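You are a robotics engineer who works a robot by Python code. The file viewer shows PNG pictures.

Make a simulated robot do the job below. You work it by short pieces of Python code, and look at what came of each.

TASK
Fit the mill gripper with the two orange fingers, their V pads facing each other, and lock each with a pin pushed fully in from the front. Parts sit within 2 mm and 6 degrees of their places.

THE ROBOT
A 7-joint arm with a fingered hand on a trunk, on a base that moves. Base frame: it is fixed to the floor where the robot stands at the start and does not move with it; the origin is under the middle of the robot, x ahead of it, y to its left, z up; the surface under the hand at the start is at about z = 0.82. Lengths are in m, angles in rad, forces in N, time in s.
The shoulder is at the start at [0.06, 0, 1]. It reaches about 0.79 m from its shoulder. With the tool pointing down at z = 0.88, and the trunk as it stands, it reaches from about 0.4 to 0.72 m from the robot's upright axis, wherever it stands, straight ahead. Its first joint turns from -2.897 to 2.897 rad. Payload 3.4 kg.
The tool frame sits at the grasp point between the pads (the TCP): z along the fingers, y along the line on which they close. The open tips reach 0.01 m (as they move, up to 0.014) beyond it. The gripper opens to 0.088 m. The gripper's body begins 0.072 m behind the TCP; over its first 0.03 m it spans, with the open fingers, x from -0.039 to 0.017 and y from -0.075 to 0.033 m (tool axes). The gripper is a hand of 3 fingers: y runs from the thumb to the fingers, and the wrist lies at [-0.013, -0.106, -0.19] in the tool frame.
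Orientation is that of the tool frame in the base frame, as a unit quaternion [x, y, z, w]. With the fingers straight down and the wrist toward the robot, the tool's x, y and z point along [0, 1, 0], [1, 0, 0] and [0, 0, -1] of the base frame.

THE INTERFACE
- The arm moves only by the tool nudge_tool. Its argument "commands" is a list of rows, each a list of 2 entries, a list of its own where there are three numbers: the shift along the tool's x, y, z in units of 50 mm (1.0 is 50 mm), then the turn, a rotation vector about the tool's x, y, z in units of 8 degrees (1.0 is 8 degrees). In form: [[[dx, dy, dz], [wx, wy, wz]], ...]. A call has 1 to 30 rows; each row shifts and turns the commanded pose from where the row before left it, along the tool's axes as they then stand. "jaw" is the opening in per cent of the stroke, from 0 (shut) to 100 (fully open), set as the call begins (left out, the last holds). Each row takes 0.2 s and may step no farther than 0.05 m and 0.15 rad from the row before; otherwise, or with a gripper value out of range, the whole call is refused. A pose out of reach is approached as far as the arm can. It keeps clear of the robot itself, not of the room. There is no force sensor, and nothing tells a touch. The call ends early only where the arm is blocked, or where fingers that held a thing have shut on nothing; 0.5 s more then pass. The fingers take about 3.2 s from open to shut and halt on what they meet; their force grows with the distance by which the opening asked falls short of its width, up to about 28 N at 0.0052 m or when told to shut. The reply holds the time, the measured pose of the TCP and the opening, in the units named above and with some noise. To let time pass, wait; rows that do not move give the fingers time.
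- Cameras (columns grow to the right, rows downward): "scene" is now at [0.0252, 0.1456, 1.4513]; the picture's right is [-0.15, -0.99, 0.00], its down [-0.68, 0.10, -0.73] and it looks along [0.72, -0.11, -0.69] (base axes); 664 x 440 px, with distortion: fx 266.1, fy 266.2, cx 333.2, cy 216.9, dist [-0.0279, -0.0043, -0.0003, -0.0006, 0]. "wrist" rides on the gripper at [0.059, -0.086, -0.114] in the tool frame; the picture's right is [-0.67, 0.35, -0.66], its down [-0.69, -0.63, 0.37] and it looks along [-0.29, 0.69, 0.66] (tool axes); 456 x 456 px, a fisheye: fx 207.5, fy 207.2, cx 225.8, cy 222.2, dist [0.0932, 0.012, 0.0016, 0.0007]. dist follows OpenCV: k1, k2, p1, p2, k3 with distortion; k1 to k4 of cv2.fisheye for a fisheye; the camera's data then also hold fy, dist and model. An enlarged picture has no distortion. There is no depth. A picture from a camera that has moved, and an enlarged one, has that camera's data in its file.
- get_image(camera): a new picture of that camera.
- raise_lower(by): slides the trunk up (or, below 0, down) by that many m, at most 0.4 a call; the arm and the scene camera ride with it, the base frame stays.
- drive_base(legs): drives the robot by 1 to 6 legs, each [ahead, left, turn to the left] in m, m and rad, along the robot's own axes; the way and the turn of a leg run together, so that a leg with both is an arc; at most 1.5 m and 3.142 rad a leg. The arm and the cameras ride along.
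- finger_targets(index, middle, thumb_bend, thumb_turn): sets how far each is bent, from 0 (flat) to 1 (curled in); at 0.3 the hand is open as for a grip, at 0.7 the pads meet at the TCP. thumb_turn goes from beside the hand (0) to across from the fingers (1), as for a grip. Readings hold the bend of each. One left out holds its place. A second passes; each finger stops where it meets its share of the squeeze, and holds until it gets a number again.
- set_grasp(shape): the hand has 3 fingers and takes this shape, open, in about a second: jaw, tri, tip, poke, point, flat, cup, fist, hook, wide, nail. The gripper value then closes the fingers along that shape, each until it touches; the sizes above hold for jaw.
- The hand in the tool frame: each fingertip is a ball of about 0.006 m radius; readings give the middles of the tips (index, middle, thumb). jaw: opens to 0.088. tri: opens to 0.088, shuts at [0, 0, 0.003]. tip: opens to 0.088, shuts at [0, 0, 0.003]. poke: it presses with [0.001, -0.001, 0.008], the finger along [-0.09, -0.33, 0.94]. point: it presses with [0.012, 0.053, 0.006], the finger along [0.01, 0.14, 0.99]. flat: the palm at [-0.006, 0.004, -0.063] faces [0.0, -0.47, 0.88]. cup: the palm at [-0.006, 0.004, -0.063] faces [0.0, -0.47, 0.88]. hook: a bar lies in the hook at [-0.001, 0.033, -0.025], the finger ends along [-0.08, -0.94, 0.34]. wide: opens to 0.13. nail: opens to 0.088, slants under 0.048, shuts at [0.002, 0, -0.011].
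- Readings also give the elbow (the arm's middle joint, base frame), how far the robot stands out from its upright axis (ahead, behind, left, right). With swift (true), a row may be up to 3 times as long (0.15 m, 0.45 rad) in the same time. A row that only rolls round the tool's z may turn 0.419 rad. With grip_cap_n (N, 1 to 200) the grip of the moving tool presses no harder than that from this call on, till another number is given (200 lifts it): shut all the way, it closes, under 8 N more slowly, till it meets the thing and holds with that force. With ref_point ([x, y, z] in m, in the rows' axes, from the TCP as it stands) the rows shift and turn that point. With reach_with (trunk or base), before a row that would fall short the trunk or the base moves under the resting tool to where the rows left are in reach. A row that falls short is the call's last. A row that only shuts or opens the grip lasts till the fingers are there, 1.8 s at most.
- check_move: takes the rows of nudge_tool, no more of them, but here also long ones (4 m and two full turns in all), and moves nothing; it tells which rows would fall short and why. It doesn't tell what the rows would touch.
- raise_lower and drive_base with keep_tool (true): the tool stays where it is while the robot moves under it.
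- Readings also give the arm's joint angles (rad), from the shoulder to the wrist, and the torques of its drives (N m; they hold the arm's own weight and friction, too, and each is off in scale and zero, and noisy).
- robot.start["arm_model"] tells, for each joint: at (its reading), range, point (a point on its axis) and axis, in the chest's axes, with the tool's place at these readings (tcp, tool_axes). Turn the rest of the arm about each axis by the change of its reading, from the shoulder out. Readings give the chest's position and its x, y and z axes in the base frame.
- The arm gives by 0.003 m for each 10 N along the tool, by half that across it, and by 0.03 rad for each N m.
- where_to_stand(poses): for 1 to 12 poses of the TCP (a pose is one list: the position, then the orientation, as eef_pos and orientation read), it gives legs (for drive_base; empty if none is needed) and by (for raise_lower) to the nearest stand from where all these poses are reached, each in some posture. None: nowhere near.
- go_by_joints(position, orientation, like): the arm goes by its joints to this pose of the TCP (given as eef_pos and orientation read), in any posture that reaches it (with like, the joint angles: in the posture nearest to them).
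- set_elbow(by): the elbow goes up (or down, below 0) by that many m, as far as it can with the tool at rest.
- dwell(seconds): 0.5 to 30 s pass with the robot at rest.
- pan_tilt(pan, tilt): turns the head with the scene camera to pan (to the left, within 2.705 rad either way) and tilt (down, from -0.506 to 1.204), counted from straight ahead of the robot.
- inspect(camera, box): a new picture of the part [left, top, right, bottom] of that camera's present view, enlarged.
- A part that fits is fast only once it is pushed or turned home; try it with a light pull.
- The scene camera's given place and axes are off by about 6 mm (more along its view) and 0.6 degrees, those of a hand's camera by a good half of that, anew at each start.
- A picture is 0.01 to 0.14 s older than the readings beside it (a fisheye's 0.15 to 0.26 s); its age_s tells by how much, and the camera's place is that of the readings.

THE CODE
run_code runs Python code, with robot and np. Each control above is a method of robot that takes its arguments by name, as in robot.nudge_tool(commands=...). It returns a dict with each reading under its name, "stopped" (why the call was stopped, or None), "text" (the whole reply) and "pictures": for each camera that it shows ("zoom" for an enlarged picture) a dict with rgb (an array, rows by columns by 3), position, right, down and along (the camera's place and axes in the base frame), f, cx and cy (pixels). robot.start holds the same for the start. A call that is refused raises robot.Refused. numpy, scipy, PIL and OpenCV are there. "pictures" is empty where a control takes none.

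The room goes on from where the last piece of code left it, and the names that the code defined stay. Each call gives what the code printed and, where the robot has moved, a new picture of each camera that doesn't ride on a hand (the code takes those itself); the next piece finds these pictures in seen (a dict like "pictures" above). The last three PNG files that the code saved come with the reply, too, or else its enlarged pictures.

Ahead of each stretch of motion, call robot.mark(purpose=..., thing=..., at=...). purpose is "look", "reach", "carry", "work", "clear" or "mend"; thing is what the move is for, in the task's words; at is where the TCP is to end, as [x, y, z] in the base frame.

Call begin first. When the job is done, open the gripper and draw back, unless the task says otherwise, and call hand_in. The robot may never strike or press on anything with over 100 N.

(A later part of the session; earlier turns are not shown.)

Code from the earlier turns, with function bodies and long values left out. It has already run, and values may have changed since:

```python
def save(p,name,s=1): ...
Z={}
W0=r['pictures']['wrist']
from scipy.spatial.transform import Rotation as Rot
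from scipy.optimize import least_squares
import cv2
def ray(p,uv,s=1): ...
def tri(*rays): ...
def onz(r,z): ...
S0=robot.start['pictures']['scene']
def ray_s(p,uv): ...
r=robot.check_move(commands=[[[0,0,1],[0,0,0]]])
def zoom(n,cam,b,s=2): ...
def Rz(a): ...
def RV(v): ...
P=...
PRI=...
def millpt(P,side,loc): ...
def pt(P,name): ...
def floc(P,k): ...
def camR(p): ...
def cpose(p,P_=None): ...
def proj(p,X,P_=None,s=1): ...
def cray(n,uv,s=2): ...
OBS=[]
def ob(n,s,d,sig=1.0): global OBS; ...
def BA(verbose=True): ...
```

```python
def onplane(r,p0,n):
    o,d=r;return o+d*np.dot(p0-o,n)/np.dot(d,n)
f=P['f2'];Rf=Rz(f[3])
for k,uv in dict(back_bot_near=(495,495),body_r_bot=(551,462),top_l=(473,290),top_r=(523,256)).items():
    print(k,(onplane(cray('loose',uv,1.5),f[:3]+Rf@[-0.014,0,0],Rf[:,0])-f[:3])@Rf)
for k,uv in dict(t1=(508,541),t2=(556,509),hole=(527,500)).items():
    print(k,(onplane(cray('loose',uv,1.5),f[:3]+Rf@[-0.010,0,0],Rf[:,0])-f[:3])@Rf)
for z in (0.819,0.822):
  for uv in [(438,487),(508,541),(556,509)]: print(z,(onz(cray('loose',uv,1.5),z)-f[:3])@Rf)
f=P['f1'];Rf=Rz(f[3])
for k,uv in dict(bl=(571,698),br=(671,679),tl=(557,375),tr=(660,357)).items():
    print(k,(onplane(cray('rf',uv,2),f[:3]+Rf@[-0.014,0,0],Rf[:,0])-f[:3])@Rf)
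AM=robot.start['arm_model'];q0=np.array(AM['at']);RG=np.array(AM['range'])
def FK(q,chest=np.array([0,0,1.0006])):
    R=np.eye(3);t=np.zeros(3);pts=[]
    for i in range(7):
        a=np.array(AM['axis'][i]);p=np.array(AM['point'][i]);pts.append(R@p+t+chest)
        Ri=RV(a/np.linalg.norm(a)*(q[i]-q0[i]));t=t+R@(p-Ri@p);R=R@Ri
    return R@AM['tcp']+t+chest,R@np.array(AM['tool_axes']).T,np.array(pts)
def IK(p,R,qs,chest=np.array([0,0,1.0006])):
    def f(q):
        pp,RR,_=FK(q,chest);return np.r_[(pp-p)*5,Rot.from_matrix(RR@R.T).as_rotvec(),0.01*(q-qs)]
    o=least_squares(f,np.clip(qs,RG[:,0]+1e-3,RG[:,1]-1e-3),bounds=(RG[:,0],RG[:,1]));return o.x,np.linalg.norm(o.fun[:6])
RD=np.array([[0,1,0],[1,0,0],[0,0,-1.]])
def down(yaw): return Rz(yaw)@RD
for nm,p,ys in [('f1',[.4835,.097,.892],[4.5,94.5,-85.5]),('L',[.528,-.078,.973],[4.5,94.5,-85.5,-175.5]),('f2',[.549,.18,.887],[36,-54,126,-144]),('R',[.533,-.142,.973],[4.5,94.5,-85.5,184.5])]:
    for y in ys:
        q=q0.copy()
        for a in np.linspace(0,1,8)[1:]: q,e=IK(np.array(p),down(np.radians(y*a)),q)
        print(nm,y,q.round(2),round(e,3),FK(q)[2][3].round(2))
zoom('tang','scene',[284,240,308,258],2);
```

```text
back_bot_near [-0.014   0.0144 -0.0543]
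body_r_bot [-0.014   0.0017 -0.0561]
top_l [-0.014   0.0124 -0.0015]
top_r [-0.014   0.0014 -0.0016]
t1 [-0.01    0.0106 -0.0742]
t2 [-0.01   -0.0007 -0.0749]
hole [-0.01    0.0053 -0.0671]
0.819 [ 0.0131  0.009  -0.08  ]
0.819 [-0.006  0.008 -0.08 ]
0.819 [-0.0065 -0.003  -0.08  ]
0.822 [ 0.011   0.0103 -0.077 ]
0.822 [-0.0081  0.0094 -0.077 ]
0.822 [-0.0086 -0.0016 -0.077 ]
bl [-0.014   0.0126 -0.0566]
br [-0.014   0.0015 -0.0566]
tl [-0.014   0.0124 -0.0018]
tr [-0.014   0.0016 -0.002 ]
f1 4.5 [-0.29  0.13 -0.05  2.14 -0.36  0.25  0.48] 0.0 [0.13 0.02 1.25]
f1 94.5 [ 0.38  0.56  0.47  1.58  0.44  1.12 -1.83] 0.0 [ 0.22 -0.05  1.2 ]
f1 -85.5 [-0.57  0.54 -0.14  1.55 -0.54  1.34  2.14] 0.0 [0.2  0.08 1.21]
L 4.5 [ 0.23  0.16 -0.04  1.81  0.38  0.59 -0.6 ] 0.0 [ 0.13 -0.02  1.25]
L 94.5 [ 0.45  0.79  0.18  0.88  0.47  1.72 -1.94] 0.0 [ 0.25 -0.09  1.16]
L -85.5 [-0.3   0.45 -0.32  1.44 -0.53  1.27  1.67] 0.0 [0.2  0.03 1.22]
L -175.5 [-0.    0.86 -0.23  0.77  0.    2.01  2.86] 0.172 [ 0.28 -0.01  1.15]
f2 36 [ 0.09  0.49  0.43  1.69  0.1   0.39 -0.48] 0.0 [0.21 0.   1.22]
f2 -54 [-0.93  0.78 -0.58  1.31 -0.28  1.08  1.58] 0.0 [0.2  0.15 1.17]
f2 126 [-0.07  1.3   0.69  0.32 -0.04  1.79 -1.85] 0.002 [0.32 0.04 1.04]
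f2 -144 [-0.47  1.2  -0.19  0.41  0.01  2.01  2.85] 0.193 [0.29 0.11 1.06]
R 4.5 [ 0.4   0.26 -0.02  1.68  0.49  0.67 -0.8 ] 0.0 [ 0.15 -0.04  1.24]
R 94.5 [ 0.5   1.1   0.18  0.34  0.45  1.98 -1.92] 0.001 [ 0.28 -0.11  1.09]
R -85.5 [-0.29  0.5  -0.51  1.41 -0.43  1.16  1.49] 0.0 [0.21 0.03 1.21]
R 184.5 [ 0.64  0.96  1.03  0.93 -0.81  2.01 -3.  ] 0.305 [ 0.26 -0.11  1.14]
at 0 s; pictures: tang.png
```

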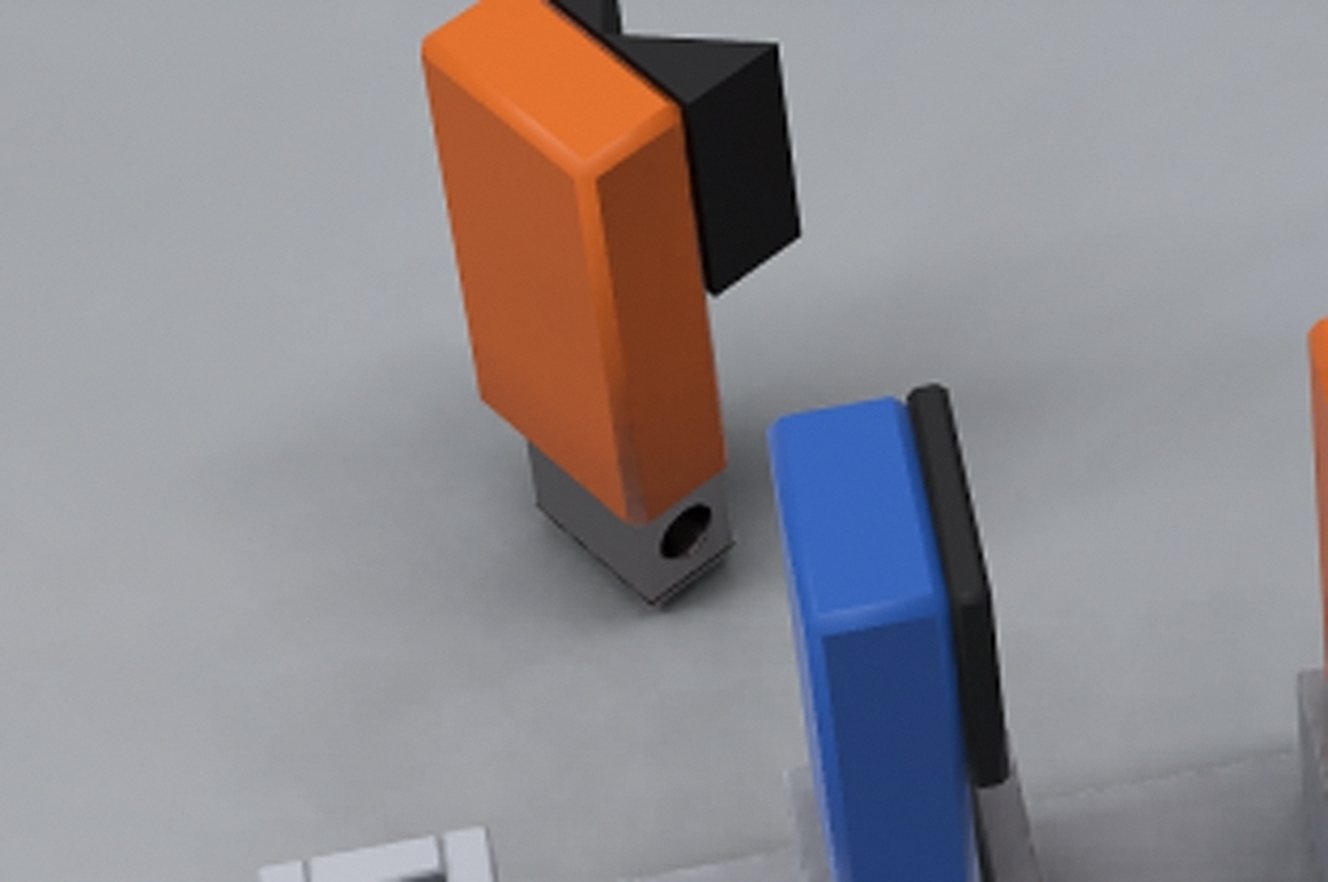

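```python
from scipy.spatial.transform import Slerp
def fwd(roll,yaw=0.078): # tool z ahead; roll 0: y up, 90: y to the left, 180: y down
    y=np.array([0,np.sin(roll),np.cos(roll)]);z=np.array([1.,0,0]);return Rz(yaw)@np.c_[np.cross(y,z),y,z]
def follow(q,p,R,chest=np.array([0,0,1.0006]),n=12):
    p0,R0,_=FK(q,chest);w=Rot.from_matrix(R@R0.T).as_rotvec();em=0
    for a in np.linspace(0,1,n+1)[1:]:
        q,e=IK(p0+(np.array(p)-p0)*a,RV(w*a)@R0,q,chest);em=max(em,e)
    return q,e,em
for dz in (0,0.1):
    ch=np.array([0,0,1.0006+dz]);print('trunk',dz)
    qp,e,em=follow(q0,[.514,-.286,.93],down(0.5),ch);print(' pin',qp.round(2),round(e,3))
    for y in(-.076,-.148):
        for roll in (60,90,110,125,145):
            q,e,em=follow(qp,[.46,y,.918],fwd(np.radians(roll)),ch);J=FK(q,ch)[2]
            print(' ',y,roll,q.round(2),round(e,3),round(em,3),J[3].round(2),J[5].round(2))
    q,e,em=follow(q0,[.533,-.142,1.01],down(1.65),ch);print(' R',q.round(2),round(e,3))
    q,e,em=follow(q0,[.549,.18,.887],down(-.94),ch);print(' f2',q.round(2),round(e,3))
    q,e,em=follow(q0,[.505,-.37,.866],down(-.2),ch);print(' pin2',q.round(2),round(e,3))
zoom('hand','scene',[355,110,425,190],2);zoom('wtips','wrist',[215,180,305,255],2);
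```

```text
trunk 0
 pin [ 0.63  0.73 -0.22  1.14  0.83  1.21 -1.56] 0.0
  -0.076 60 [-0.77  1.17 -1.34  2.44  2.86  2.01 -3.  ] 0.424 0.424 [0.26 0.14 1.1 ] [ 0.28 -0.14  0.96]
  -0.076 90 [ 2.08  1.86  1.4   2.29 -0.45  0.51 -3.  ] 0.0 0.001 [-0.03 -0.23  0.92] [ 0.28 -0.2   0.93]
  -0.076 110 [ 2.05  1.65  1.47  2.35 -0.6   0.43 -3.  ] 0.0 0.001 [-0.03 -0.25  0.98] [ 0.28 -0.19  0.97]
  -0.076 125 [ 2.03  1.44  1.5   2.4  -0.68  0.33 -3.  ] 0.0 0.001 [-0.02 -0.25  1.03] [ 0.28 -0.17  0.99]
  -0.076 145 [ 2.01  1.08  1.54  2.47 -0.73  0.14 -3.  ] 0.0 0.001 [-0.01 -0.22  1.12] [ 0.27 -0.14  1.01]
  -0.148 60 [-0.51  1.18 -1.28  2.29  2.86  2.01 -3.  ] 0.481 0.481 [0.29 0.09 1.09] [ 0.29 -0.19  0.95]
  -0.148 90 [ 2.09  1.91  1.49  2.07 -0.43  0.75 -3.  ] 0.0 0.001 [-0.03 -0.23  0.91] [ 0.28 -0.27  0.93]
  -0.148 110 [ 2.08  1.81  1.55  2.13 -0.67  0.72 -3.  ] 0.0 0.001 [-0.03 -0.24  0.94] [ 0.28 -0.26  0.97]
  -0.148 125 [ 2.08  1.7   1.58  2.19 -0.82  0.67 -3.  ] 0.0 0.001 [-0.03 -0.24  0.97] [ 0.28 -0.24  0.99]
  -0.148 145 [ 2.08  1.47  1.58  2.29 -0.99  0.52 -3.  ] 0.0 0.001 [-0.04 -0.24  1.03] [ 0.27 -0.21  1.01]
 R [ 0.55  1.07  0.46  0.31  0.22  2.01 -1.84] 0.043
 f2 [-0.44  0.71  0.17  1.31 -0.82  1.22  1.84] 0.0
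 pin2 [ 0.68  0.76 -0.21  1.3   0.82  0.69 -1.14] 0.0
trunk 0.1
 pin [ 0.65  0.86 -0.18  1.24  0.91  1.03 -1.74] 0.0
  -0.076 60 [ 2.14  2.06  1.14  2.11 -0.26  0.63 -3.  ] 0.181 0.181 [-0.03 -0.21  0.97] [ 0.28 -0.2   0.92]
  -0.076 90 [ 2.14  2.06  1.2   2.18 -0.73  0.58 -3.  ] 0.076 0.076 [-0.03 -0.21  0.97] [ 0.28 -0.19  0.95]
  -0.076 110 [ 2.14  2.06  1.23  2.23 -1.05  0.59 -3.  ] 0.0 0.001 [-0.03 -0.21  0.97] [ 0.28 -0.19  0.97]
  -0.076 125 [ 2.03  1.77  1.22  2.31 -1.1   0.37 -3.  ] 0.0 0.001 [-0.02 -0.24  1.04] [ 0.28 -0.17  0.99]
  -0.076 145 [ 1.78  1.16  1.11  2.41 -1.   -0.11 -3.  ] 0.0 0.001 [ 0.04 -0.25  1.19] [ 0.27 -0.14  1.01]
  -0.148 60 [ 2.1   2.06  1.25  1.88 -0.18  0.84 -3.  ] 0.144 0.144 [-0.02 -0.21  0.97] [ 0.28 -0.27  0.91]
  -0.148 90 [ 2.12  2.06  1.34  1.99 -0.66  0.79 -3.  ] 0.102 0.102 [-0.03 -0.21  0.97] [ 0.28 -0.26  0.96]
  -0.148 110 [ 2.13  2.06  1.38  2.07 -0.98  0.78 -3.  ] 0.065 0.065 [-0.03 -0.21  0.97] [ 0.28 -0.25  0.98]
  -0.148 125 [ 2.14  2.06  1.4   2.14 -1.22  0.78 -3.  ] 0.035 0.035 [-0.03 -0.21  0.97] [ 0.28 -0.24  1.  ]
  -0.148 145 [ 2.11  1.89  1.36  2.24 -1.45  0.64 -3.  ] 0.002 0.002 [-0.04 -0.23  1.01] [ 0.27 -0.21  1.01]
 R [ 0.43  1.01 -0.08  0.7   0.62  1.78 -2.11] 0.0
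 f2 [-0.47  0.89  0.13  1.35 -0.88  1.06  2.  ] 0.0
 pin2 [ 0.75  0.95 -0.1   1.3   0.96  0.52 -1.35] 0.0
at 0 s; pictures: hand.png, wtips.png
```

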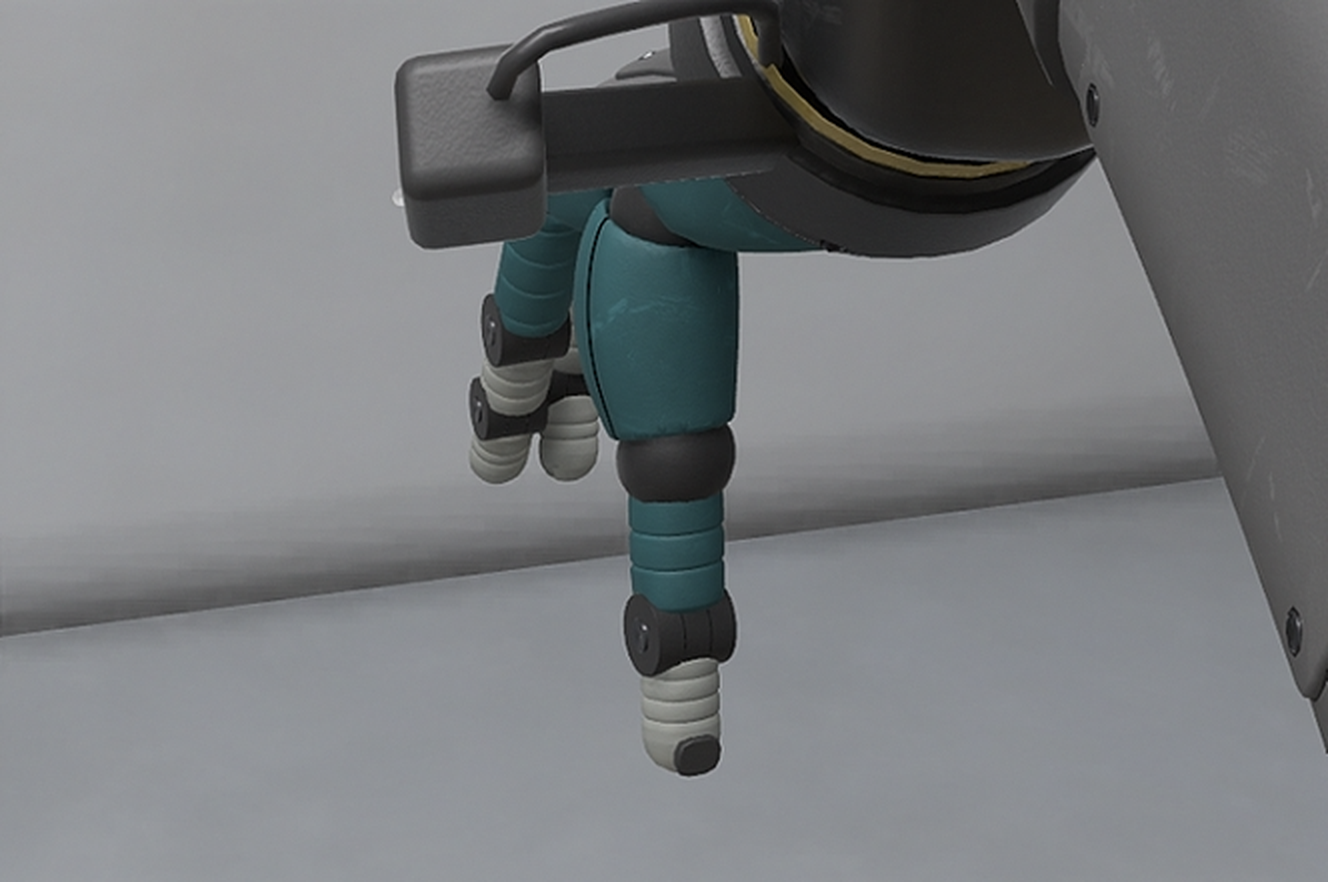

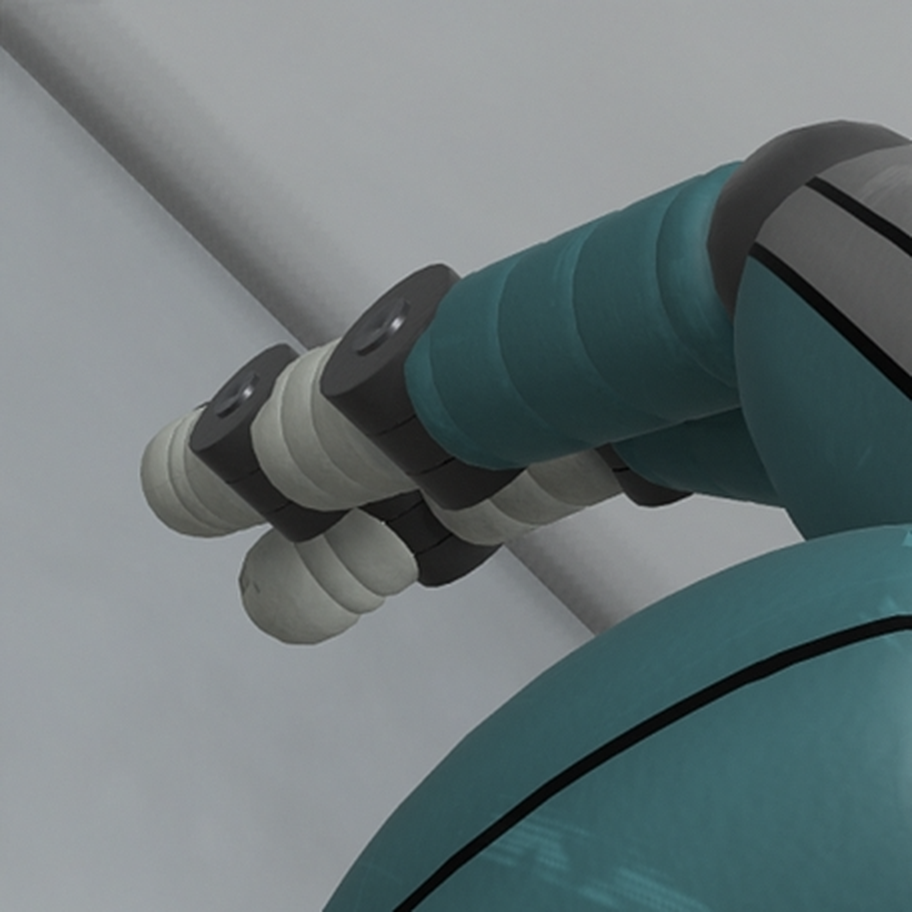

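```python
AX=np.array(AM['axis']);AX/=np.linalg.norm(AX,axis=1)[:,None];PT=np.array(AM['point'])
def rod(a,t):
    K=np.array([[0,-a[2],a[1]],[a[2],0,-a[0]],[-a[1],a[0],0]]);return np.eye(3)+np.sin(t)*K+(1-np.cos(t))*K@K
TA=np.array(AM['tool_axes']).T;TC=np.array(AM['tcp'])
def FKJ(q,chest):
    R=np.eye(3);t=np.zeros(3);pts=[];ax=[]
    for i in range(7):
        pts.append(R@PT[i]+t+chest);ax.append(R@AX[i]);Ri=rod(AX[i],q[i]-q0[i]);t=t+R@(PT[i]-Ri@PT[i]);R=R@Ri
    p=R@TC+t+chest;pts=np.array(pts);ax=np.array(ax)
    return p,R@TA,pts,np.r_[np.cross(ax,p-pts).T,ax.T]
def ik2(p,R,q,ch,it=60,k=0.15):
    mid=RG.mean(1);hw=(RG[:,1]-RG[:,0])/2
    for i in range(it):
        pp,RR,pts,J=FKJ(q,ch);e=np.r_[p-pp,cv2.Rodrigues(R@RR.T)[0].ravel()]
        Jp=J.T@np.linalg.inv(J@J.T+1e-4*np.eye(6));u=(q-mid)/hw
        dq=Jp@e+(np.eye(7)-Jp@J)@(-k*u**5*(i<it-4))
        q=np.clip(q+dq*min(1,0.5/(np.abs(dq).max()+1e-9)),RG[:,0],RG[:,1])
    return q,np.linalg.norm(e),pts
rng=np.random.default_rng(0)
for ch in ([0,0,1.0],[0,0,1.1],[-0.12,0,1.0]):
    ch=np.array(ch);print('chest',ch)
    for roll in (-150,-120,-90,-60,90,120,150,180):
        sols=[]
        for i in range(14):
            q,e,pts=ik2(np.array([.46,-.078,.918]),fwd(np.radians(roll)),rng.uniform(RG[:,0],RG[:,1])*0.7,ch)
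            if e<2e-3:
                m=np.minimum(q-RG[:,0],RG[:,1]-q).min()
                if all(np.abs(q-s[1]).max()>0.9 for s in sols): sols.append((m,q,pts[3]))
        sols.sort(key=lambda s:-s[0])
        for m,q,el in sols[:3]: print(' ',roll,round(m,2),q.round(2),el.round(2))
```

```text
chest [0. 0. 1.]
  -60 0.07 [ 1.99 -1.29  2.28  2.5  -2.03  1.27 -1.3 ] [0.19 0.22 1.05]
  -60 0.07 [ 2.03 -1.25  2.3   2.5   1.09 -1.31  1.82] [0.2  0.22 1.06]
  -60 0.07 [-1.19  1.34 -0.88  2.5  -2.01  1.21 -1.27] [0.18 0.23 1.04]
  90 0.28 [ 1.29  0.59  0.56  2.29 -1.64 -1.27 -1.23] [ 0.13 -0.16  1.2 ]
  90 0.28 [1.68 0.85 0.97 2.29 1.27 0.97 1.97] [ 0.06 -0.21  1.16]
  90 0.28 [ 0.71  0.51 -0.03  2.29  1.68  1.54  1.92] [ 0.18 -0.1   1.21]
  120 0.19 [ 1.37  0.36  0.7   2.38 -1.64 -1.   -1.49] [ 0.11 -0.11  1.23]
  120 0.19 [ 2.66 -0.74  1.91  2.38 -1.16 -1.77 -1.36] [0.24 0.06 1.18]
  120 0.19 [1.93 0.92 1.32 2.38 0.95 0.48 1.92] [ 0.02 -0.21  1.15]
  150 0.08 [ 2.29 -0.57  1.67  2.49 -1.21 -1.29 -1.69] [0.18 0.09 1.22]
  150 0.08 [ 1.16  0.09  0.6   2.49 -1.45 -0.77 -1.84] [ 0.1  -0.04  1.26]
  150 0.08 [-1.13 -1.05 -1.58  2.49  2.07 -0.14  0.44] [-0.   -0.22  1.13]
chest [0.  0.  1.1]
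  -120 0.05 [ 2.01 -1.18  2.31  2.51 -2.5   0.86 -0.29] [0.19 0.21 1.18]
  -120 0.05 [ 1.31  1.45  0.94  2.51 -0.1  -1.61  0.93] [ 0.15 -0.25  1.11]
  -120 0.05 [-0.71  0.87 -0.55  2.51 -2.51  1.11 -0.7 ] [0.24 0.13 1.25]
  -90 0.19 [ 1.3   1.68  0.81  2.37  2.58  1.8  -2.72] [ 0.15 -0.24  1.05]
  -90 0.19 [ 1.36  1.74  0.82  2.37 -0.62 -1.76  0.36] [ 0.14 -0.24  1.03]
  -90 0.19 [-0.8   1.16 -0.52  2.37 -2.15  1.32 -1.05] [0.25 0.17 1.18]
  -60 0.35 [-1.11  1.64 -0.66  2.22 -1.74  1.25 -1.29] [0.19 0.22 1.05]
  -60 0.35 [-0.82  1.44 -0.53  2.22  1.2  -1.54  1.77] [0.25 0.18 1.1 ]
  90 0.44 [ 1.27  1.01  0.5   2.13 -1.76 -1.17 -1.44] [ 0.15 -0.22  1.21]
  90 0.21 [-1.52 -1.26 -2.33  2.13  1.05  0.84  1.84] [ 0.07 -0.26  1.16]
  90 0.2 [-1.56 -1.22 -2.37  2.13 -2.04 -0.89 -1.33] [ 0.08 -0.25  1.17]
  120 0.29 [ 0.78  0.68  0.09  2.28 -1.43 -1.18 -1.82] [ 0.2  -0.13  1.28]
  120 0.29 [-1.49 -1.07 -2.23  2.28 -1.96 -0.53 -1.72] [ 0.07 -0.24  1.21]
  120 0.29 [ 0.43  0.7  -0.25  2.28  1.83  1.37  1.36] [ 0.23 -0.09  1.28]
  150 0.13 [ 1.89  1.41  1.21  2.44 -2.2   0.21 -2.01] [ 0.01 -0.26  1.13]
  150 0.13 [1.23 0.62 0.64 2.44 1.96 0.62 0.66] [ 0.14 -0.16  1.3 ]
  150 0.13 [ 1.82  1.24  1.16  2.44  0.24 -0.12  1.94] [ 0.03 -0.25  1.17]
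  180 0.01 [ 2.29 -0.98  2.04  2.55  2.6   1.19  0.92] [0.23 0.15 1.23]
  180 0.01 [ 2.21 -1.11  1.99  2.55 -0.51 -1.26 -2.1 ] [0.23 0.17 1.2 ]
  180 0.01 [ 1.76  1.35  1.21  2.55  0.39 -0.66  1.37] [ 0.04 -0.26  1.15]
chest [-0.12  0.    1.  ]
  -150 0.38 [ 2.05 -1.06  1.76  2.19  2.45  0.61  0.96] [0.08 0.19 1.12]
  -150 0.38 [ 1.05  0.6   1.05  2.19  0.72 -0.66  1.54] [ 0.05 -0.13  1.2 ]
  -150 0.38 [ 0.05  0.33 -0.04  2.19  0.4  -0.42  2.26] [ 0.06 -0.01  1.24]
  -120 0.37 [ 1.13  1.2   1.29  2.19  0.4  -1.35  0.83] [ 0.07 -0.21  1.09]
  -120 0.37 [-0.1   0.46 -0.09  2.19  0.67 -0.84  1.72] [0.09 0.01 1.22]
  -120 0.37 [-2.08 -1.01 -1.96  2.19  0.48 -1.28  0.99] [ 0.08 -0.18  1.13]
  -90 0.42 [-0.95  1.02 -0.94  2.15 -2.28  0.84 -1.24] [0.1  0.17 1.12]
  -90 0.42 [-0.74  0.84 -0.72  2.15  0.81 -1.    1.73] [0.11 0.13 1.15]
  -90 0.4 [ 1.08  1.38  1.18  2.15 -0.03 -1.61  0.43] [ 0.09 -0.21  1.04]
  -60 0.5 [-0.89  1.27 -0.91  2.06 -2.15  1.15 -1.54] [0.12 0.18 1.06]
  -60 0.5 [-0.66  1.05 -0.68  2.06  0.83 -1.36  1.43] [0.14 0.13 1.11]
  -60 0.26 [ 0.36  0.89  0.34  2.06  0.25 -1.74  0.81] [ 0.15 -0.07  1.14]
  90 0.66 [ 0.63  0.72  0.12  1.86 -1.35 -1.34 -1.04] [ 0.1  -0.11  1.17]
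  90 0.37 [-1.78 -1.1  -2.13  1.86 -1.92 -0.77 -1.  ] [ 0.02 -0.23  1.1 ]
  90 0.2 [-0.14  0.93 -0.8   1.86 -0.86 -1.81 -0.82] [0.16 0.01 1.14]
  120 0.62 [ 0.44  0.54 -0.05  1.94  1.73  1.09  1.83] [ 0.09 -0.07  1.21]
  120 0.49 [-1.77 -0.91 -2.07  1.94 -2.03 -0.5  -1.19] [ 0.01 -0.21  1.15]
  120 0.49 [-0.32  0.81 -0.95  1.94 -1.05 -1.52 -1.15] [0.14 0.04 1.16]
  150 0.53 [ 1.51  1.25  1.47  2.04 -1.44  0.32 -2.38] [-0.01 -0.25  1.08]
  150 0.53 [ 1.52  1.35  1.52  2.04  1.61 -0.4   0.78] [-0.01 -0.25  1.06]
  150 0.53 [0.58 0.4  0.21 2.04 1.69 0.62 1.47] [ 0.05 -0.07  1.23]
  180 0.44 [ 1.31  0.72  1.23  2.13 -2.27  0.28 -1.53] [ 0.02 -0.17  1.19]
  180 0.44 [ 2.22 -0.98  1.74  2.13 -0.96 -0.98 -1.69] [0.1  0.16 1.14]
  180 0.44 [ 1.23  0.6   1.11  2.13  0.62 -0.21  1.95] [ 0.02 -0.14  1.21]
at 0 s; pictures: none, as the robot has not moved
```

```python
from scipy.interpolate import CubicSpline, PchipInterpolator
CMD={'p':np.array([0.4649,-0.0265,1.1713]),'R':RD.copy()}
LOG=[]
def rows_for(poses):
    p,R=CMD['p'],CMD['R'];rows=[]
    for p2,R2 in poses:
        rows.append([((p2-p)@R/0.05).tolist(),(Rot.from_matrix(R.T@R2).as_rotvec()/np.radians(8)).tolist()]);p,R=p2,R2
    return rows
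def path(pts,R=None,step=0.035,rstep=0.12,rwin=(0,1),blend=0.03,nmin=1):
    W=[CMD['p']]+[np.array(x,float) for x in pts];R=CMD['R'] if R is None else R
    D=[W[0]]
    for i in range(1,len(W)-1):
        a,b,c=W[i-1],W[i],W[i+1];la,lc=np.linalg.norm(a-b),np.linalg.norm(c-b)
        A=b+(a-b)*min(blend/la,0.5);Cc=b+(c-b)*min(blend/lc,0.5)
        D+=[(1-t)**2*A+2*t*(1-t)*b+t*t*Cc for t in np.linspace(0,1,12)]
    D=np.array(D+[W[-1]]);s=np.r_[0,np.cumsum(np.linalg.norm(np.diff(D,axis=0),axis=1)+1e-9)]
    w=Rot.from_matrix(R@CMD['R'].T).as_rotvec()
    for n in range(nmin,61):
        v=np.minimum(1,np.minimum(np.arange(1,n+1),np.arange(n,0,-1))/2.5);u=np.cumsum(v)/v.sum()
        ur=np.clip((u-rwin[0])/(rwin[1]-rwin[0]),0,1)
        if np.diff(np.r_[0,u]).max()*s[-1]<=step and np.diff(np.r_[0,ur]).max()*np.linalg.norm(w)<=rstep: break
    return [(np.array([np.interp(a*s[-1],s,D[:,k]) for k in range(3)]),RV(w*b)@CMD['R']) for a,b in zip(u,ur)]
def report(r):
    global last;last=r;LOG.append((dict(CMD),r))
    Rm=Rot.from_quat(r['orientation']).as_matrix()
    print('stopped',r['stopped'],'t',r['clock'],'pos',r['eef_pos'],'err',np.array(r['eef_pos'])-CMD['p'],'rot err',Rot.from_matrix(Rm@CMD['R'].T).as_rotvec())
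    print(' width',r['gripper_width'],'tips',r['fingertips'],'bend',r['bend']);print(' q',r['joint angles'],'tau',r['joint torques'],'chest',r['chest position'],'elbow',r['elbow'])
def run(poses,**kw):
    r=robot.nudge_tool(commands=rows_for(poses),**kw);CMD['p'],CMD['R']=poses[-1];report(r);return r
def chk(poses):
    t=robot.check_move(commands=rows_for(poses))['text'];print(len(poses),t);return t.startswith('every row')
f=P['f1'];g=f[:3]+Rz(f[3])@[0,0.004,-0.014]
ps=path([g+[0,0,0.11],g+[0,0,0.065]],down(f[3]))
if chk(ps):
    robot.mark(purpose='reach',thing='orange finger in the rack',at=g.tolist())
    r=run(ps,jaw=62);print(r['pictures'].keys())
    W1=robot.get_image(camera='wrist')['pictures']['wrist'];save(W1,'w.png',2)
    Rm=Rot.from_quat(r['orientation']).as_matrix()
    print((W1['position']-r['eef_pos'])@Rm,(W1['position']-CMD['p'])@CMD['R']);print(Rm.T@camR(W1));print(RD.T@camR(W0))
```

```text
9 every row is in reach
fingertips at the last pose, as now bent (base frame): [[0.532, 0.108, 0.953], [0.534, 0.094, 0.952], [0.433, 0.095, 0.954]]
stopped None t 2.9 pos [0.4829, 0.0993, 0.9537] err [-0.0002  0.0004 -0.0014] rot err [ 0.0014  0.0015 -0.003 ]
 width 0.0544 tips [[0.0058, 0.0335, 0.0047], [-0.0093, 0.0331, 0.0031], [-0.0006, -0.034, 0.0018]] bend [0.45, 0.45, 0.46, 0.99]
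 q [-0.051, 0.012, 0.188, 2.046, -0.22, 0.456, 0.332] tau [0.49, -6.27, -0.32, -5.91, 0.01, -0.5, -0.02] chest [0.0001, 0.0002, 1.0006] elbow [0.0936, 0.0091, 1.2612]
dict_keys([])
[ 0.0588 -0.0871 -0.1136] [ 0.0593 -0.087  -0.1124]
[[-0.672  -0.6844 -0.2828]
 [ 0.3482 -0.6291  0.6949]
 [-0.6536  0.3685  0.6611]]
[[-0.6682 -0.6867 -0.2864]
 [ 0.3485 -0.6289  0.695 ]
 [-0.6574  0.3646  0.6595]]
at 3 s; pictures: scene, w.png
```

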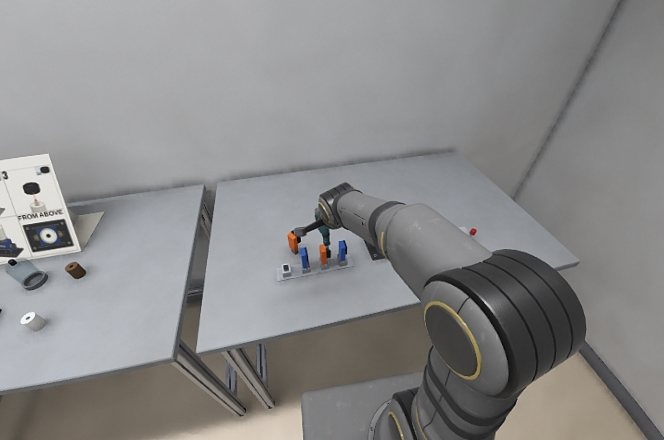

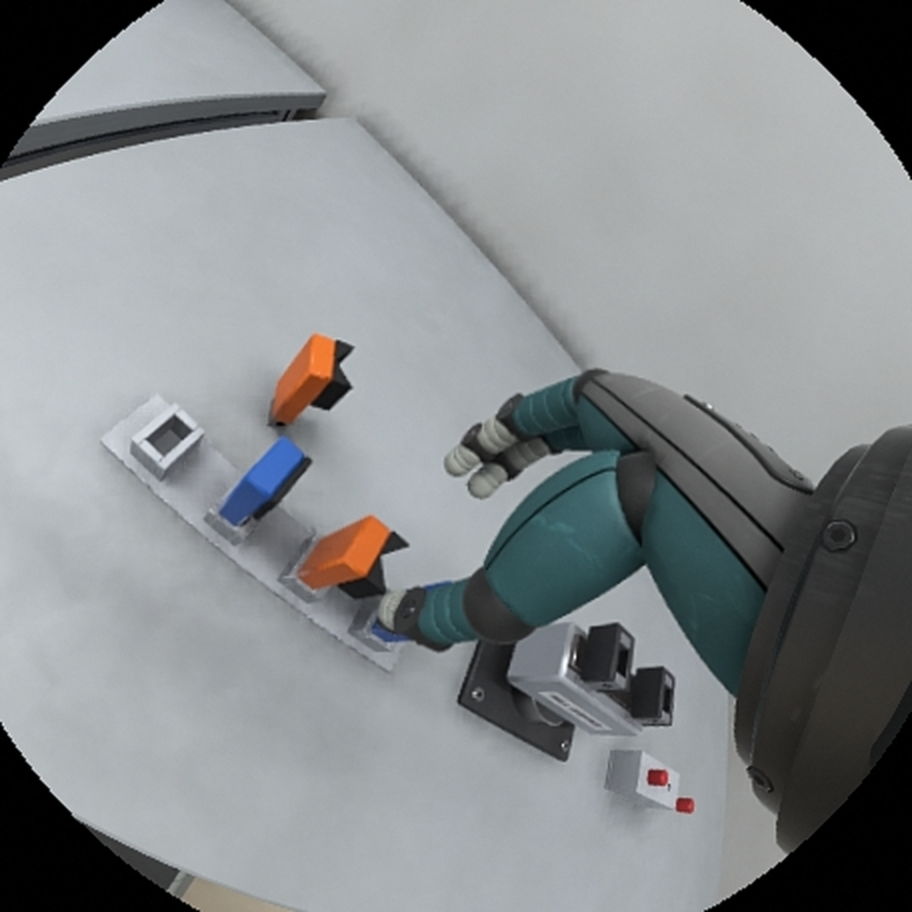

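```python
zoom('a_f1','wrist',[140,245,212,317],2);zoom('a_f2','wrist',[122,160,184,222],2);zoom('a_mill','wrist',[225,300,345,390],2)
for n,ks in (('a_f1',['f1.tb','f1.rb','f1.tf','f1.rf','f1.tfd','f1.rfd']),('a_f2',['f2.tb','f2.rb','f2.tf','f2.rf','f2.tfd','f2.rfd']),('a_mill',['sFL','sFR','L.ifr','L.ibr','R.ifr'])):
    print(n,Z[n]['position'],{k:proj(Z[n],pt(P,k),s=2).round().tolist() for k in ks})
print(seen['scene']['position'],seen['scene']['along'],seen['scene']['right'])
```

```text
a_f1 [0.3918 0.1513 1.0675] {'f1.tb': [839.0, 321.0], 'f1.rb': [737.0, 233.0], 'f1.tf': [687.0, 615.0], 'f1.rf': [571.0, 522.0], 'f1.tfd': [499.0, 658.0], 'f1.rfd': [391.0, 576.0]}
a_f2 [0.3918 0.1513 1.0675] {'f2.tb': [824.0, 242.0], 'f2.rb': [693.0, 186.0], 'f2.tf': [811.0, 513.0], 'f2.rf': [672.0, 463.0], 'f2.tfd': [648.0, 670.0], 'f2.rfd': [516.0, 629.0]}
a_mill [0.3918 0.1513 1.0675] {'sFL': [99.0, 384.0], 'sFR': [402.0, 612.0], 'L.ifr': [588.0, 359.0], 'L.ibr': [590.0, 247.0], 'R.ifr': [777.0, 532.0]}
[0.0253 0.1458 1.4513] [ 0.719  -0.1099 -0.6863] [-0.1505 -0.9886  0.0006]
at 3 s; pictures: a_f1.png, a_f2.png, a_mill.png
```

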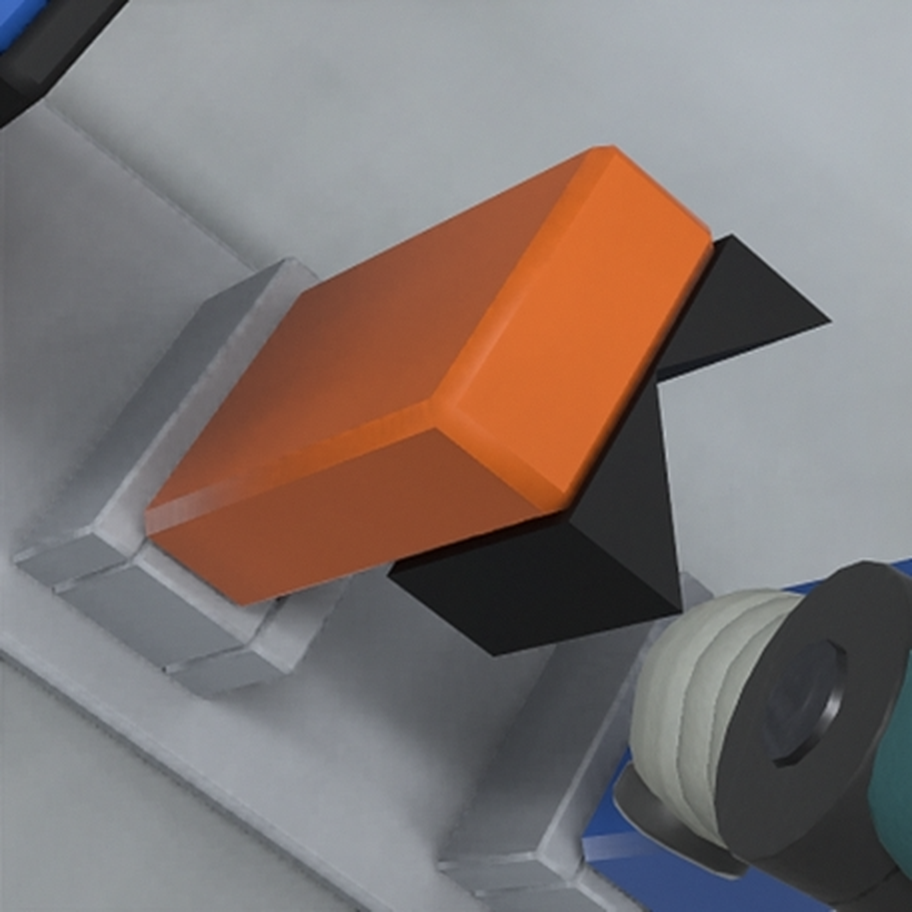

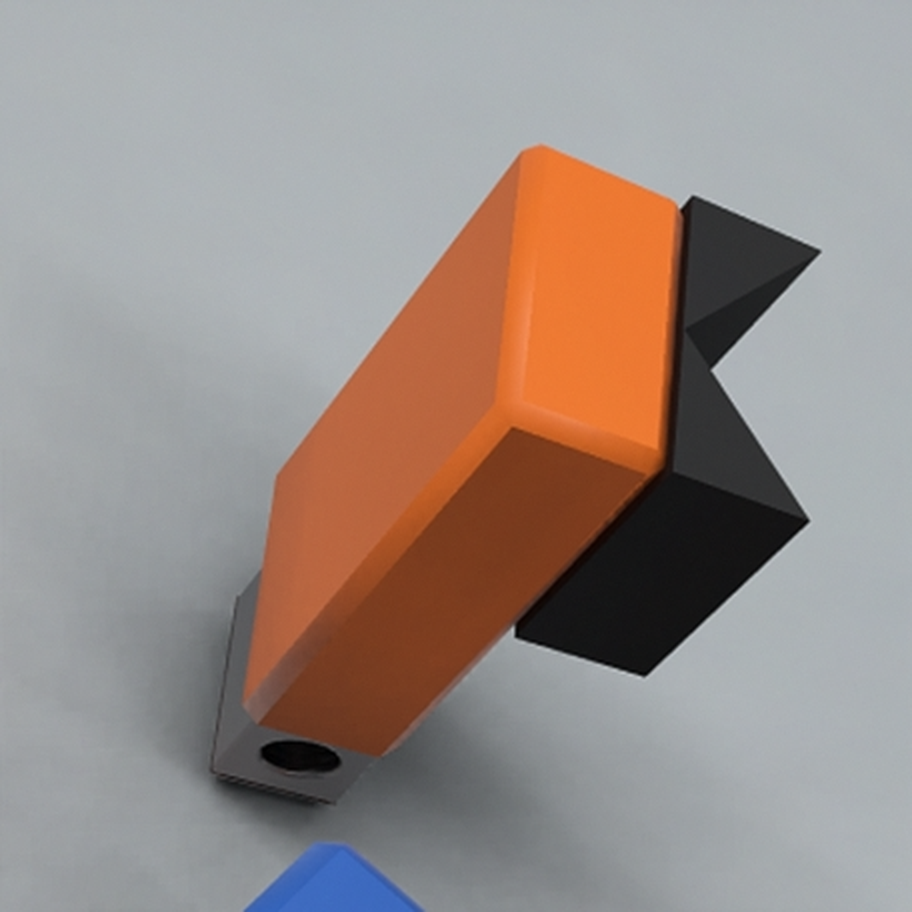

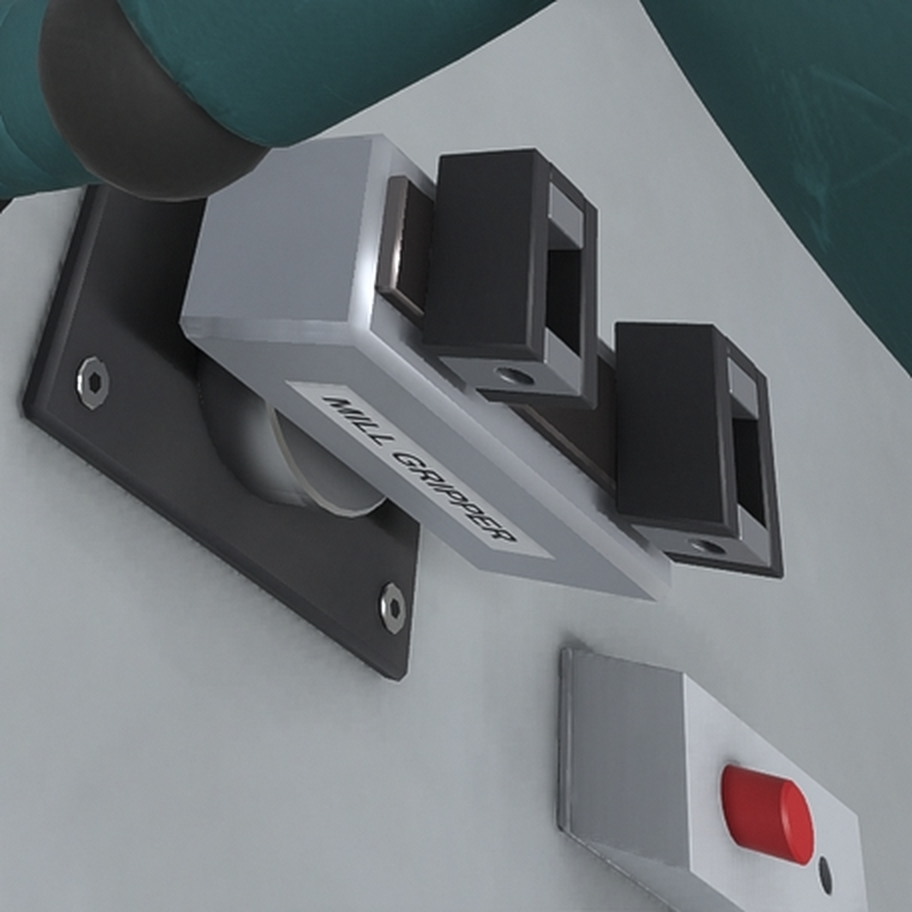

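```python
zoom('a_spin2','scene',[450,218,495,252],2);zoom('a_pins','wrist',[298,365,353,415],2);zoom('a_rack','wrist',[45,190,110,250],2)
```

```text
at 3 s; pictures: a_spin2.png, a_pins.png, a_rack.png
```

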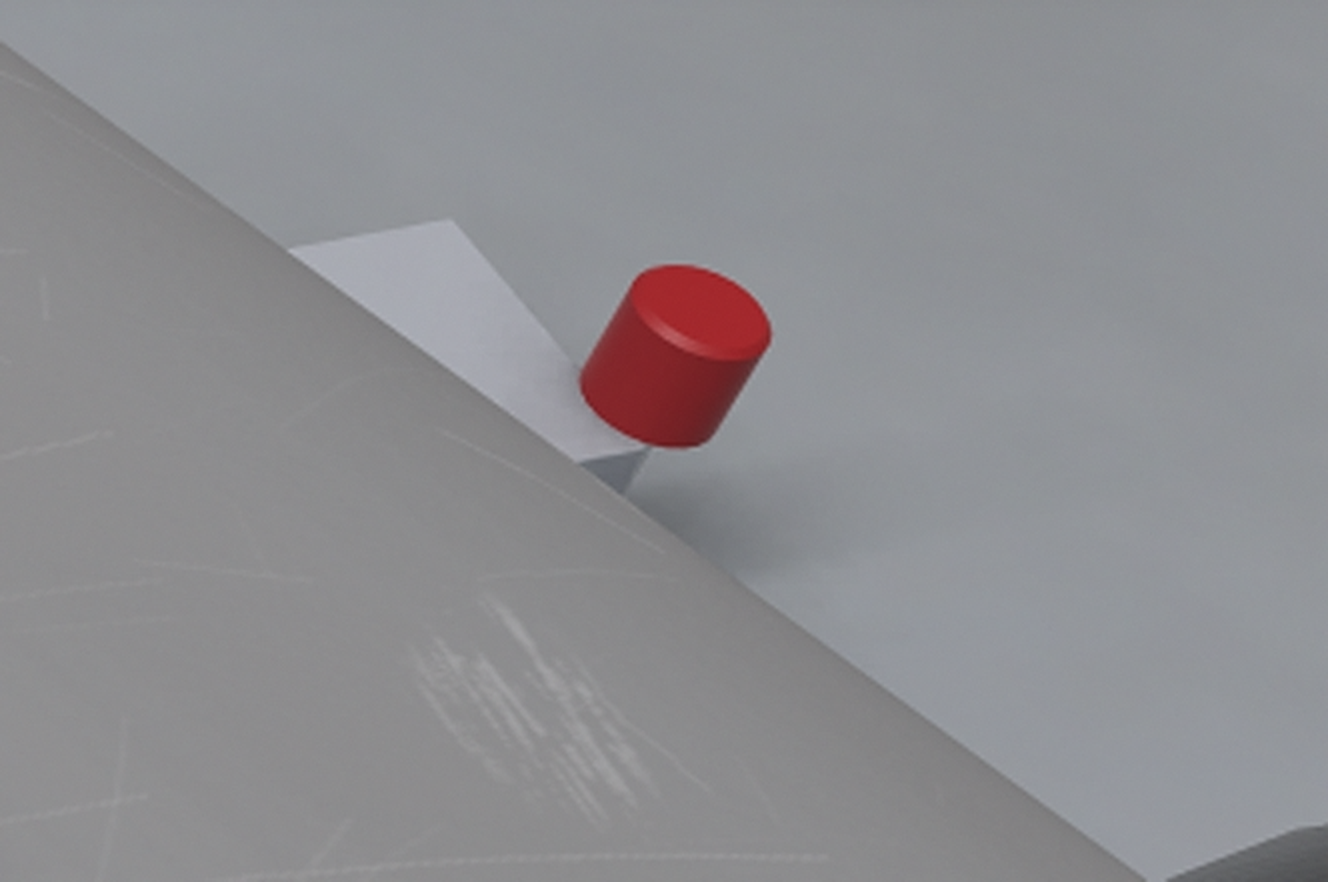

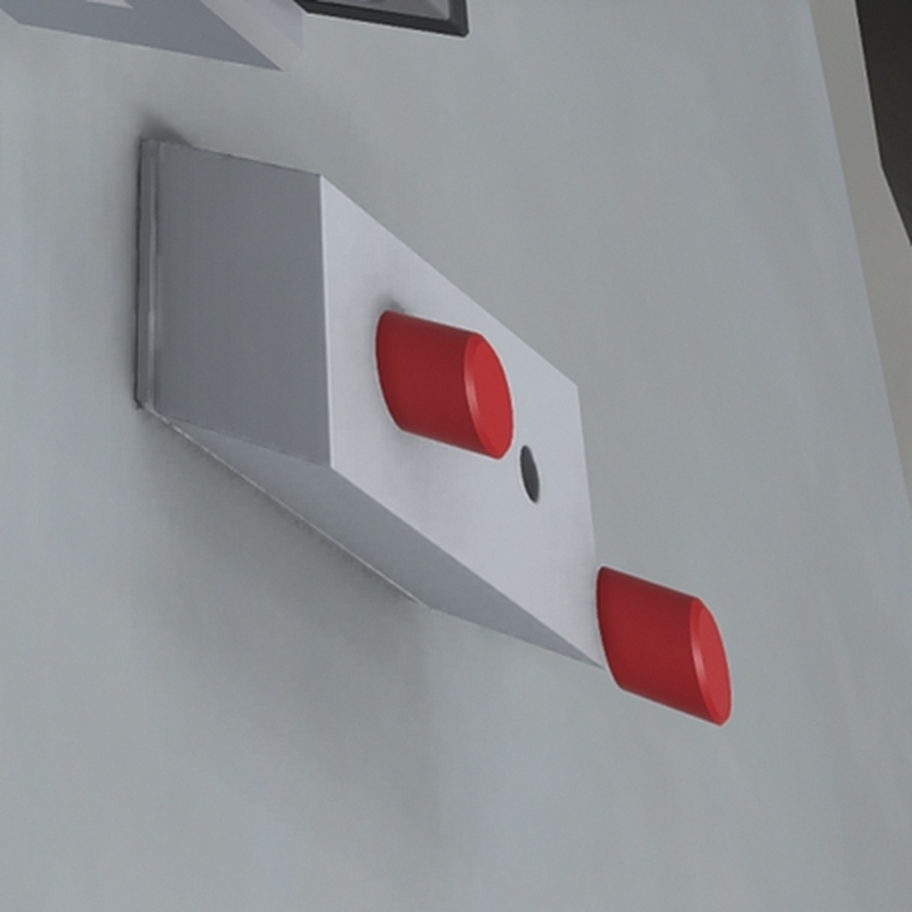

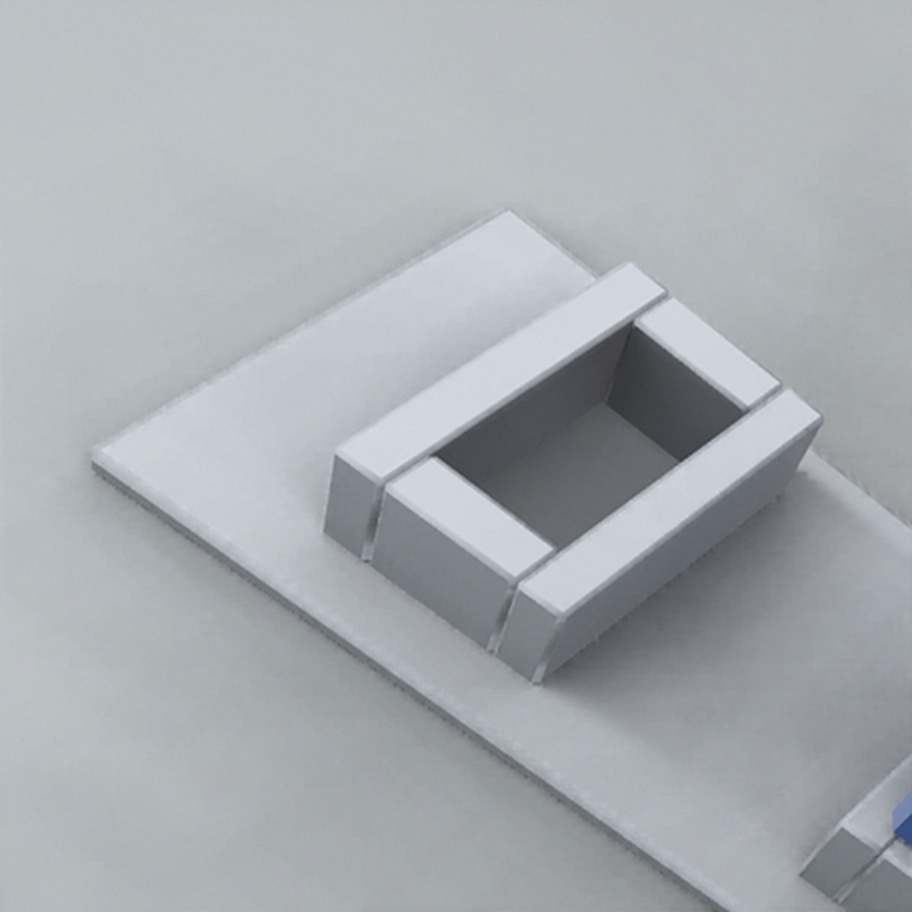

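```python
P['fb']=np.array([0.0124,0.0016,-0.0016,-0.0565,0.014]) # body front face: y1,y2,ztop,zbot,half length
P['ft']=np.array([0.010,0.005,0.006,-0.075,-0.067])  # tang half length, centre y, half width, z of lower edge, hole z
P['p2']=np.array([0.508,-0.37,0.87]);P['h2']=np.array([0.518,-0.335,0.855])
def floc(P,k):
    a,c,h=P['fd'];y1,y2,zt,zb,bl=P['fb'];tl,ty,tw,tz,hz=P['ft']
    return np.array({'c':(0,0,0),'tf':(-a,-c,0),'tb':(a,-c,0),'rf':(-a,0,0),'rb':(a,0,0),'tfd':(-a,-c,-h),'tbd':(a,-c,-h),'rfd':(-a,0,-h),'rbd':(a,0,-h),
      'o1':(-bl,y1,zt),'o2':(-bl,y2,zt),'o3':(-bl,y1,zb),'o4':(-bl,y2,zb),'o1b':(bl,y1,zt),'o2b':(bl,y2,zt),'o3b':(bl,y1,zb),'o4b':(bl,y2,zb),
      'gfl':(-tl,ty+tw,tz),'gfr':(-tl,ty-tw,tz),'gbl':(tl,ty+tw,tz),'gbr':(tl,ty-tw,tz),'gh':(-tl,ty,hz),'ghb':(tl,ty,hz),'g':(0,ty,tz)}[k],float)
ob('a_f1',2,{'f1.tb':(832,321),'f1.rb':(732,234),'f1.tf':(683,611),'f1.rf':(568,520),'f1.tfd':(494,657),'f1.rfd':(387,575),'f1.o1':(435,428),'f1.o2':(547,515),'f1.o3':(152,538),'f1.o4':(241,605)})
ob('a_f2',2,{'f2.tb':(822,251),'f2.rb':(693,195),'f2.tf':(809,520),'f2.rf':(674,471),'f2.c':(685,329),'f2.tfd':(646,677),'f2.rfd':(515,637),'f2.o1':(512,428),'f2.o2':(646,474),'f2.o3':(260,724),'f2.o4':(380,757),'f2.gfl':(211,772),'f2.gfr':(337,804),'f2.gbl':(238,596),'f2.gh':(301,758)})
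ob('tang',2,{'f2.gfl':(652,604),'f2.gfr':(735,544),'f2.gbl':(537,505),'f2.gh':(686,531),'f2.o1':(596,179),'f2.o3':(643,522),'f2.tf':(777,43),'f2.rf':(689,106),'f2.tfd':(801,235),'f2.rfd':(715,297)},1.4)
ob('rf',2,{'f1.o1':(557,375),'f1.o3':(571,698),'f1.o4':(671,679)})
ob('a_mill',2,{'sFL':(94,383),'sFR':(395,608),'L.h':(515,375),'R.h':(707,546),'L.ifr':(581,357),'L.ibr':(583,249),'L.fr':(581,396),'R.ifr':(767,529),'R.ibr':(758,418),'R.fr':(770,567),'L.ifl':(547,328),'L.ibl':(551,218)})
ob('a_pins',2,{'blk.fl':(331,467),'blk.bl':(322,176),'blk.br':(578,386),'blk.fr':(603,667),'p1':(493,395),'p2':(714,661),'h2':(530,474)})
ob('wpins',2,{'p2':(682,565),'h2':(551,436)})
ob('a_spin2',2,{'p2':(702,308),'blk.br':(452,219),'blk.fr':(650,448)})
ob('a_rack',2,{'rFL':(92,455),'rBL':(508,208)},2)
BA()
```

```text
rms 0.6711324990329205 [('wsock', 'L.fl', array([-0.7,  2.5])), ('a_pins', 'blk.fr', array([2.4, 0.4])), ('wsock', 'R.ifl', array([ 1. , -2.1])), ('wsock', 'L.fr', array([-0.6,  2. ]))]
scene [ 0.0002  0.0007 -0.0086  0.0006  0.0047  0.0025] +- [0.002  0.0021 0.0029 0.0021 0.0023 0.0019]
wrist [-0.0002  0.0001  0.0017  0.0033 -0.0037  0.0023] +- [0.0018 0.0018 0.0031 0.0028 0.0009 0.0017]
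mill [ 0.5311 -0.1118  0.9273  0.0803] +- [0.0028 0.0021 0.0026 0.0032]
md [0.0361 0.0106 0.0062 0.0066 0.0097 0.0224] +- [0.0001 0.0001 0.0001 0.0001 0.0002 0.0002]
f1 [0.4836 0.0938 0.9031 0.0818] +- [0.0027 0.002  0.0025 0.0043]
f2 [0.5497 0.1764 0.898  0.6403] +- [0.0028 0.0021 0.0026 0.0045]
fd [0.014 0.012 0.03 ] +- [0.0001 0.0001 0.0002]
zs [0.829] +- [0.0027]
zr [0.8242] +- [0.0027]
sBL [ 0.5585 -0.0512] +- [0.0029 0.0021]
sFL [ 0.4925 -0.0562] +- [0.0028 0.0021]
sFR [ 0.5021 -0.1724] +- [0.0029 0.0021]
rFL [0.4501 0.2329] +- [0.0027 0.002 ]
rFR [0.4684 0.0149] +- [0.0028 0.0021]
rBL [0.4928 0.2362] +- [0.0028 0.002 ]
blk [ 0.4932 -0.2673  0.854   0.0826] +- [0.003  0.0021 0.0027 0.0035]
bd [0.0396 0.1003 0.0336] +- [0.0002 0.0004 0.0006]
p1 [ 0.5149 -0.2896  0.8708] +- [0.0031 0.0022 0.0027]
fb [ 0.0124  0.0014 -0.0016 -0.0568  0.014 ] +- [0.0002 0.0002 0.0004 0.0005 0.0002]
ft [ 0.01    0.0051  0.006  -0.0754 -0.0681] +- [0.0001 0.0001 0.0001 0.0003 0.0004]
p2 [ 0.5087 -0.3721  0.8702] +- [0.0032 0.0022 0.0027]
h2 [ 0.5189 -0.3402  0.8543] +- [0.0031 0.0024 0.0028]
at 3 s; pictures: none, as the robot has not moved
```

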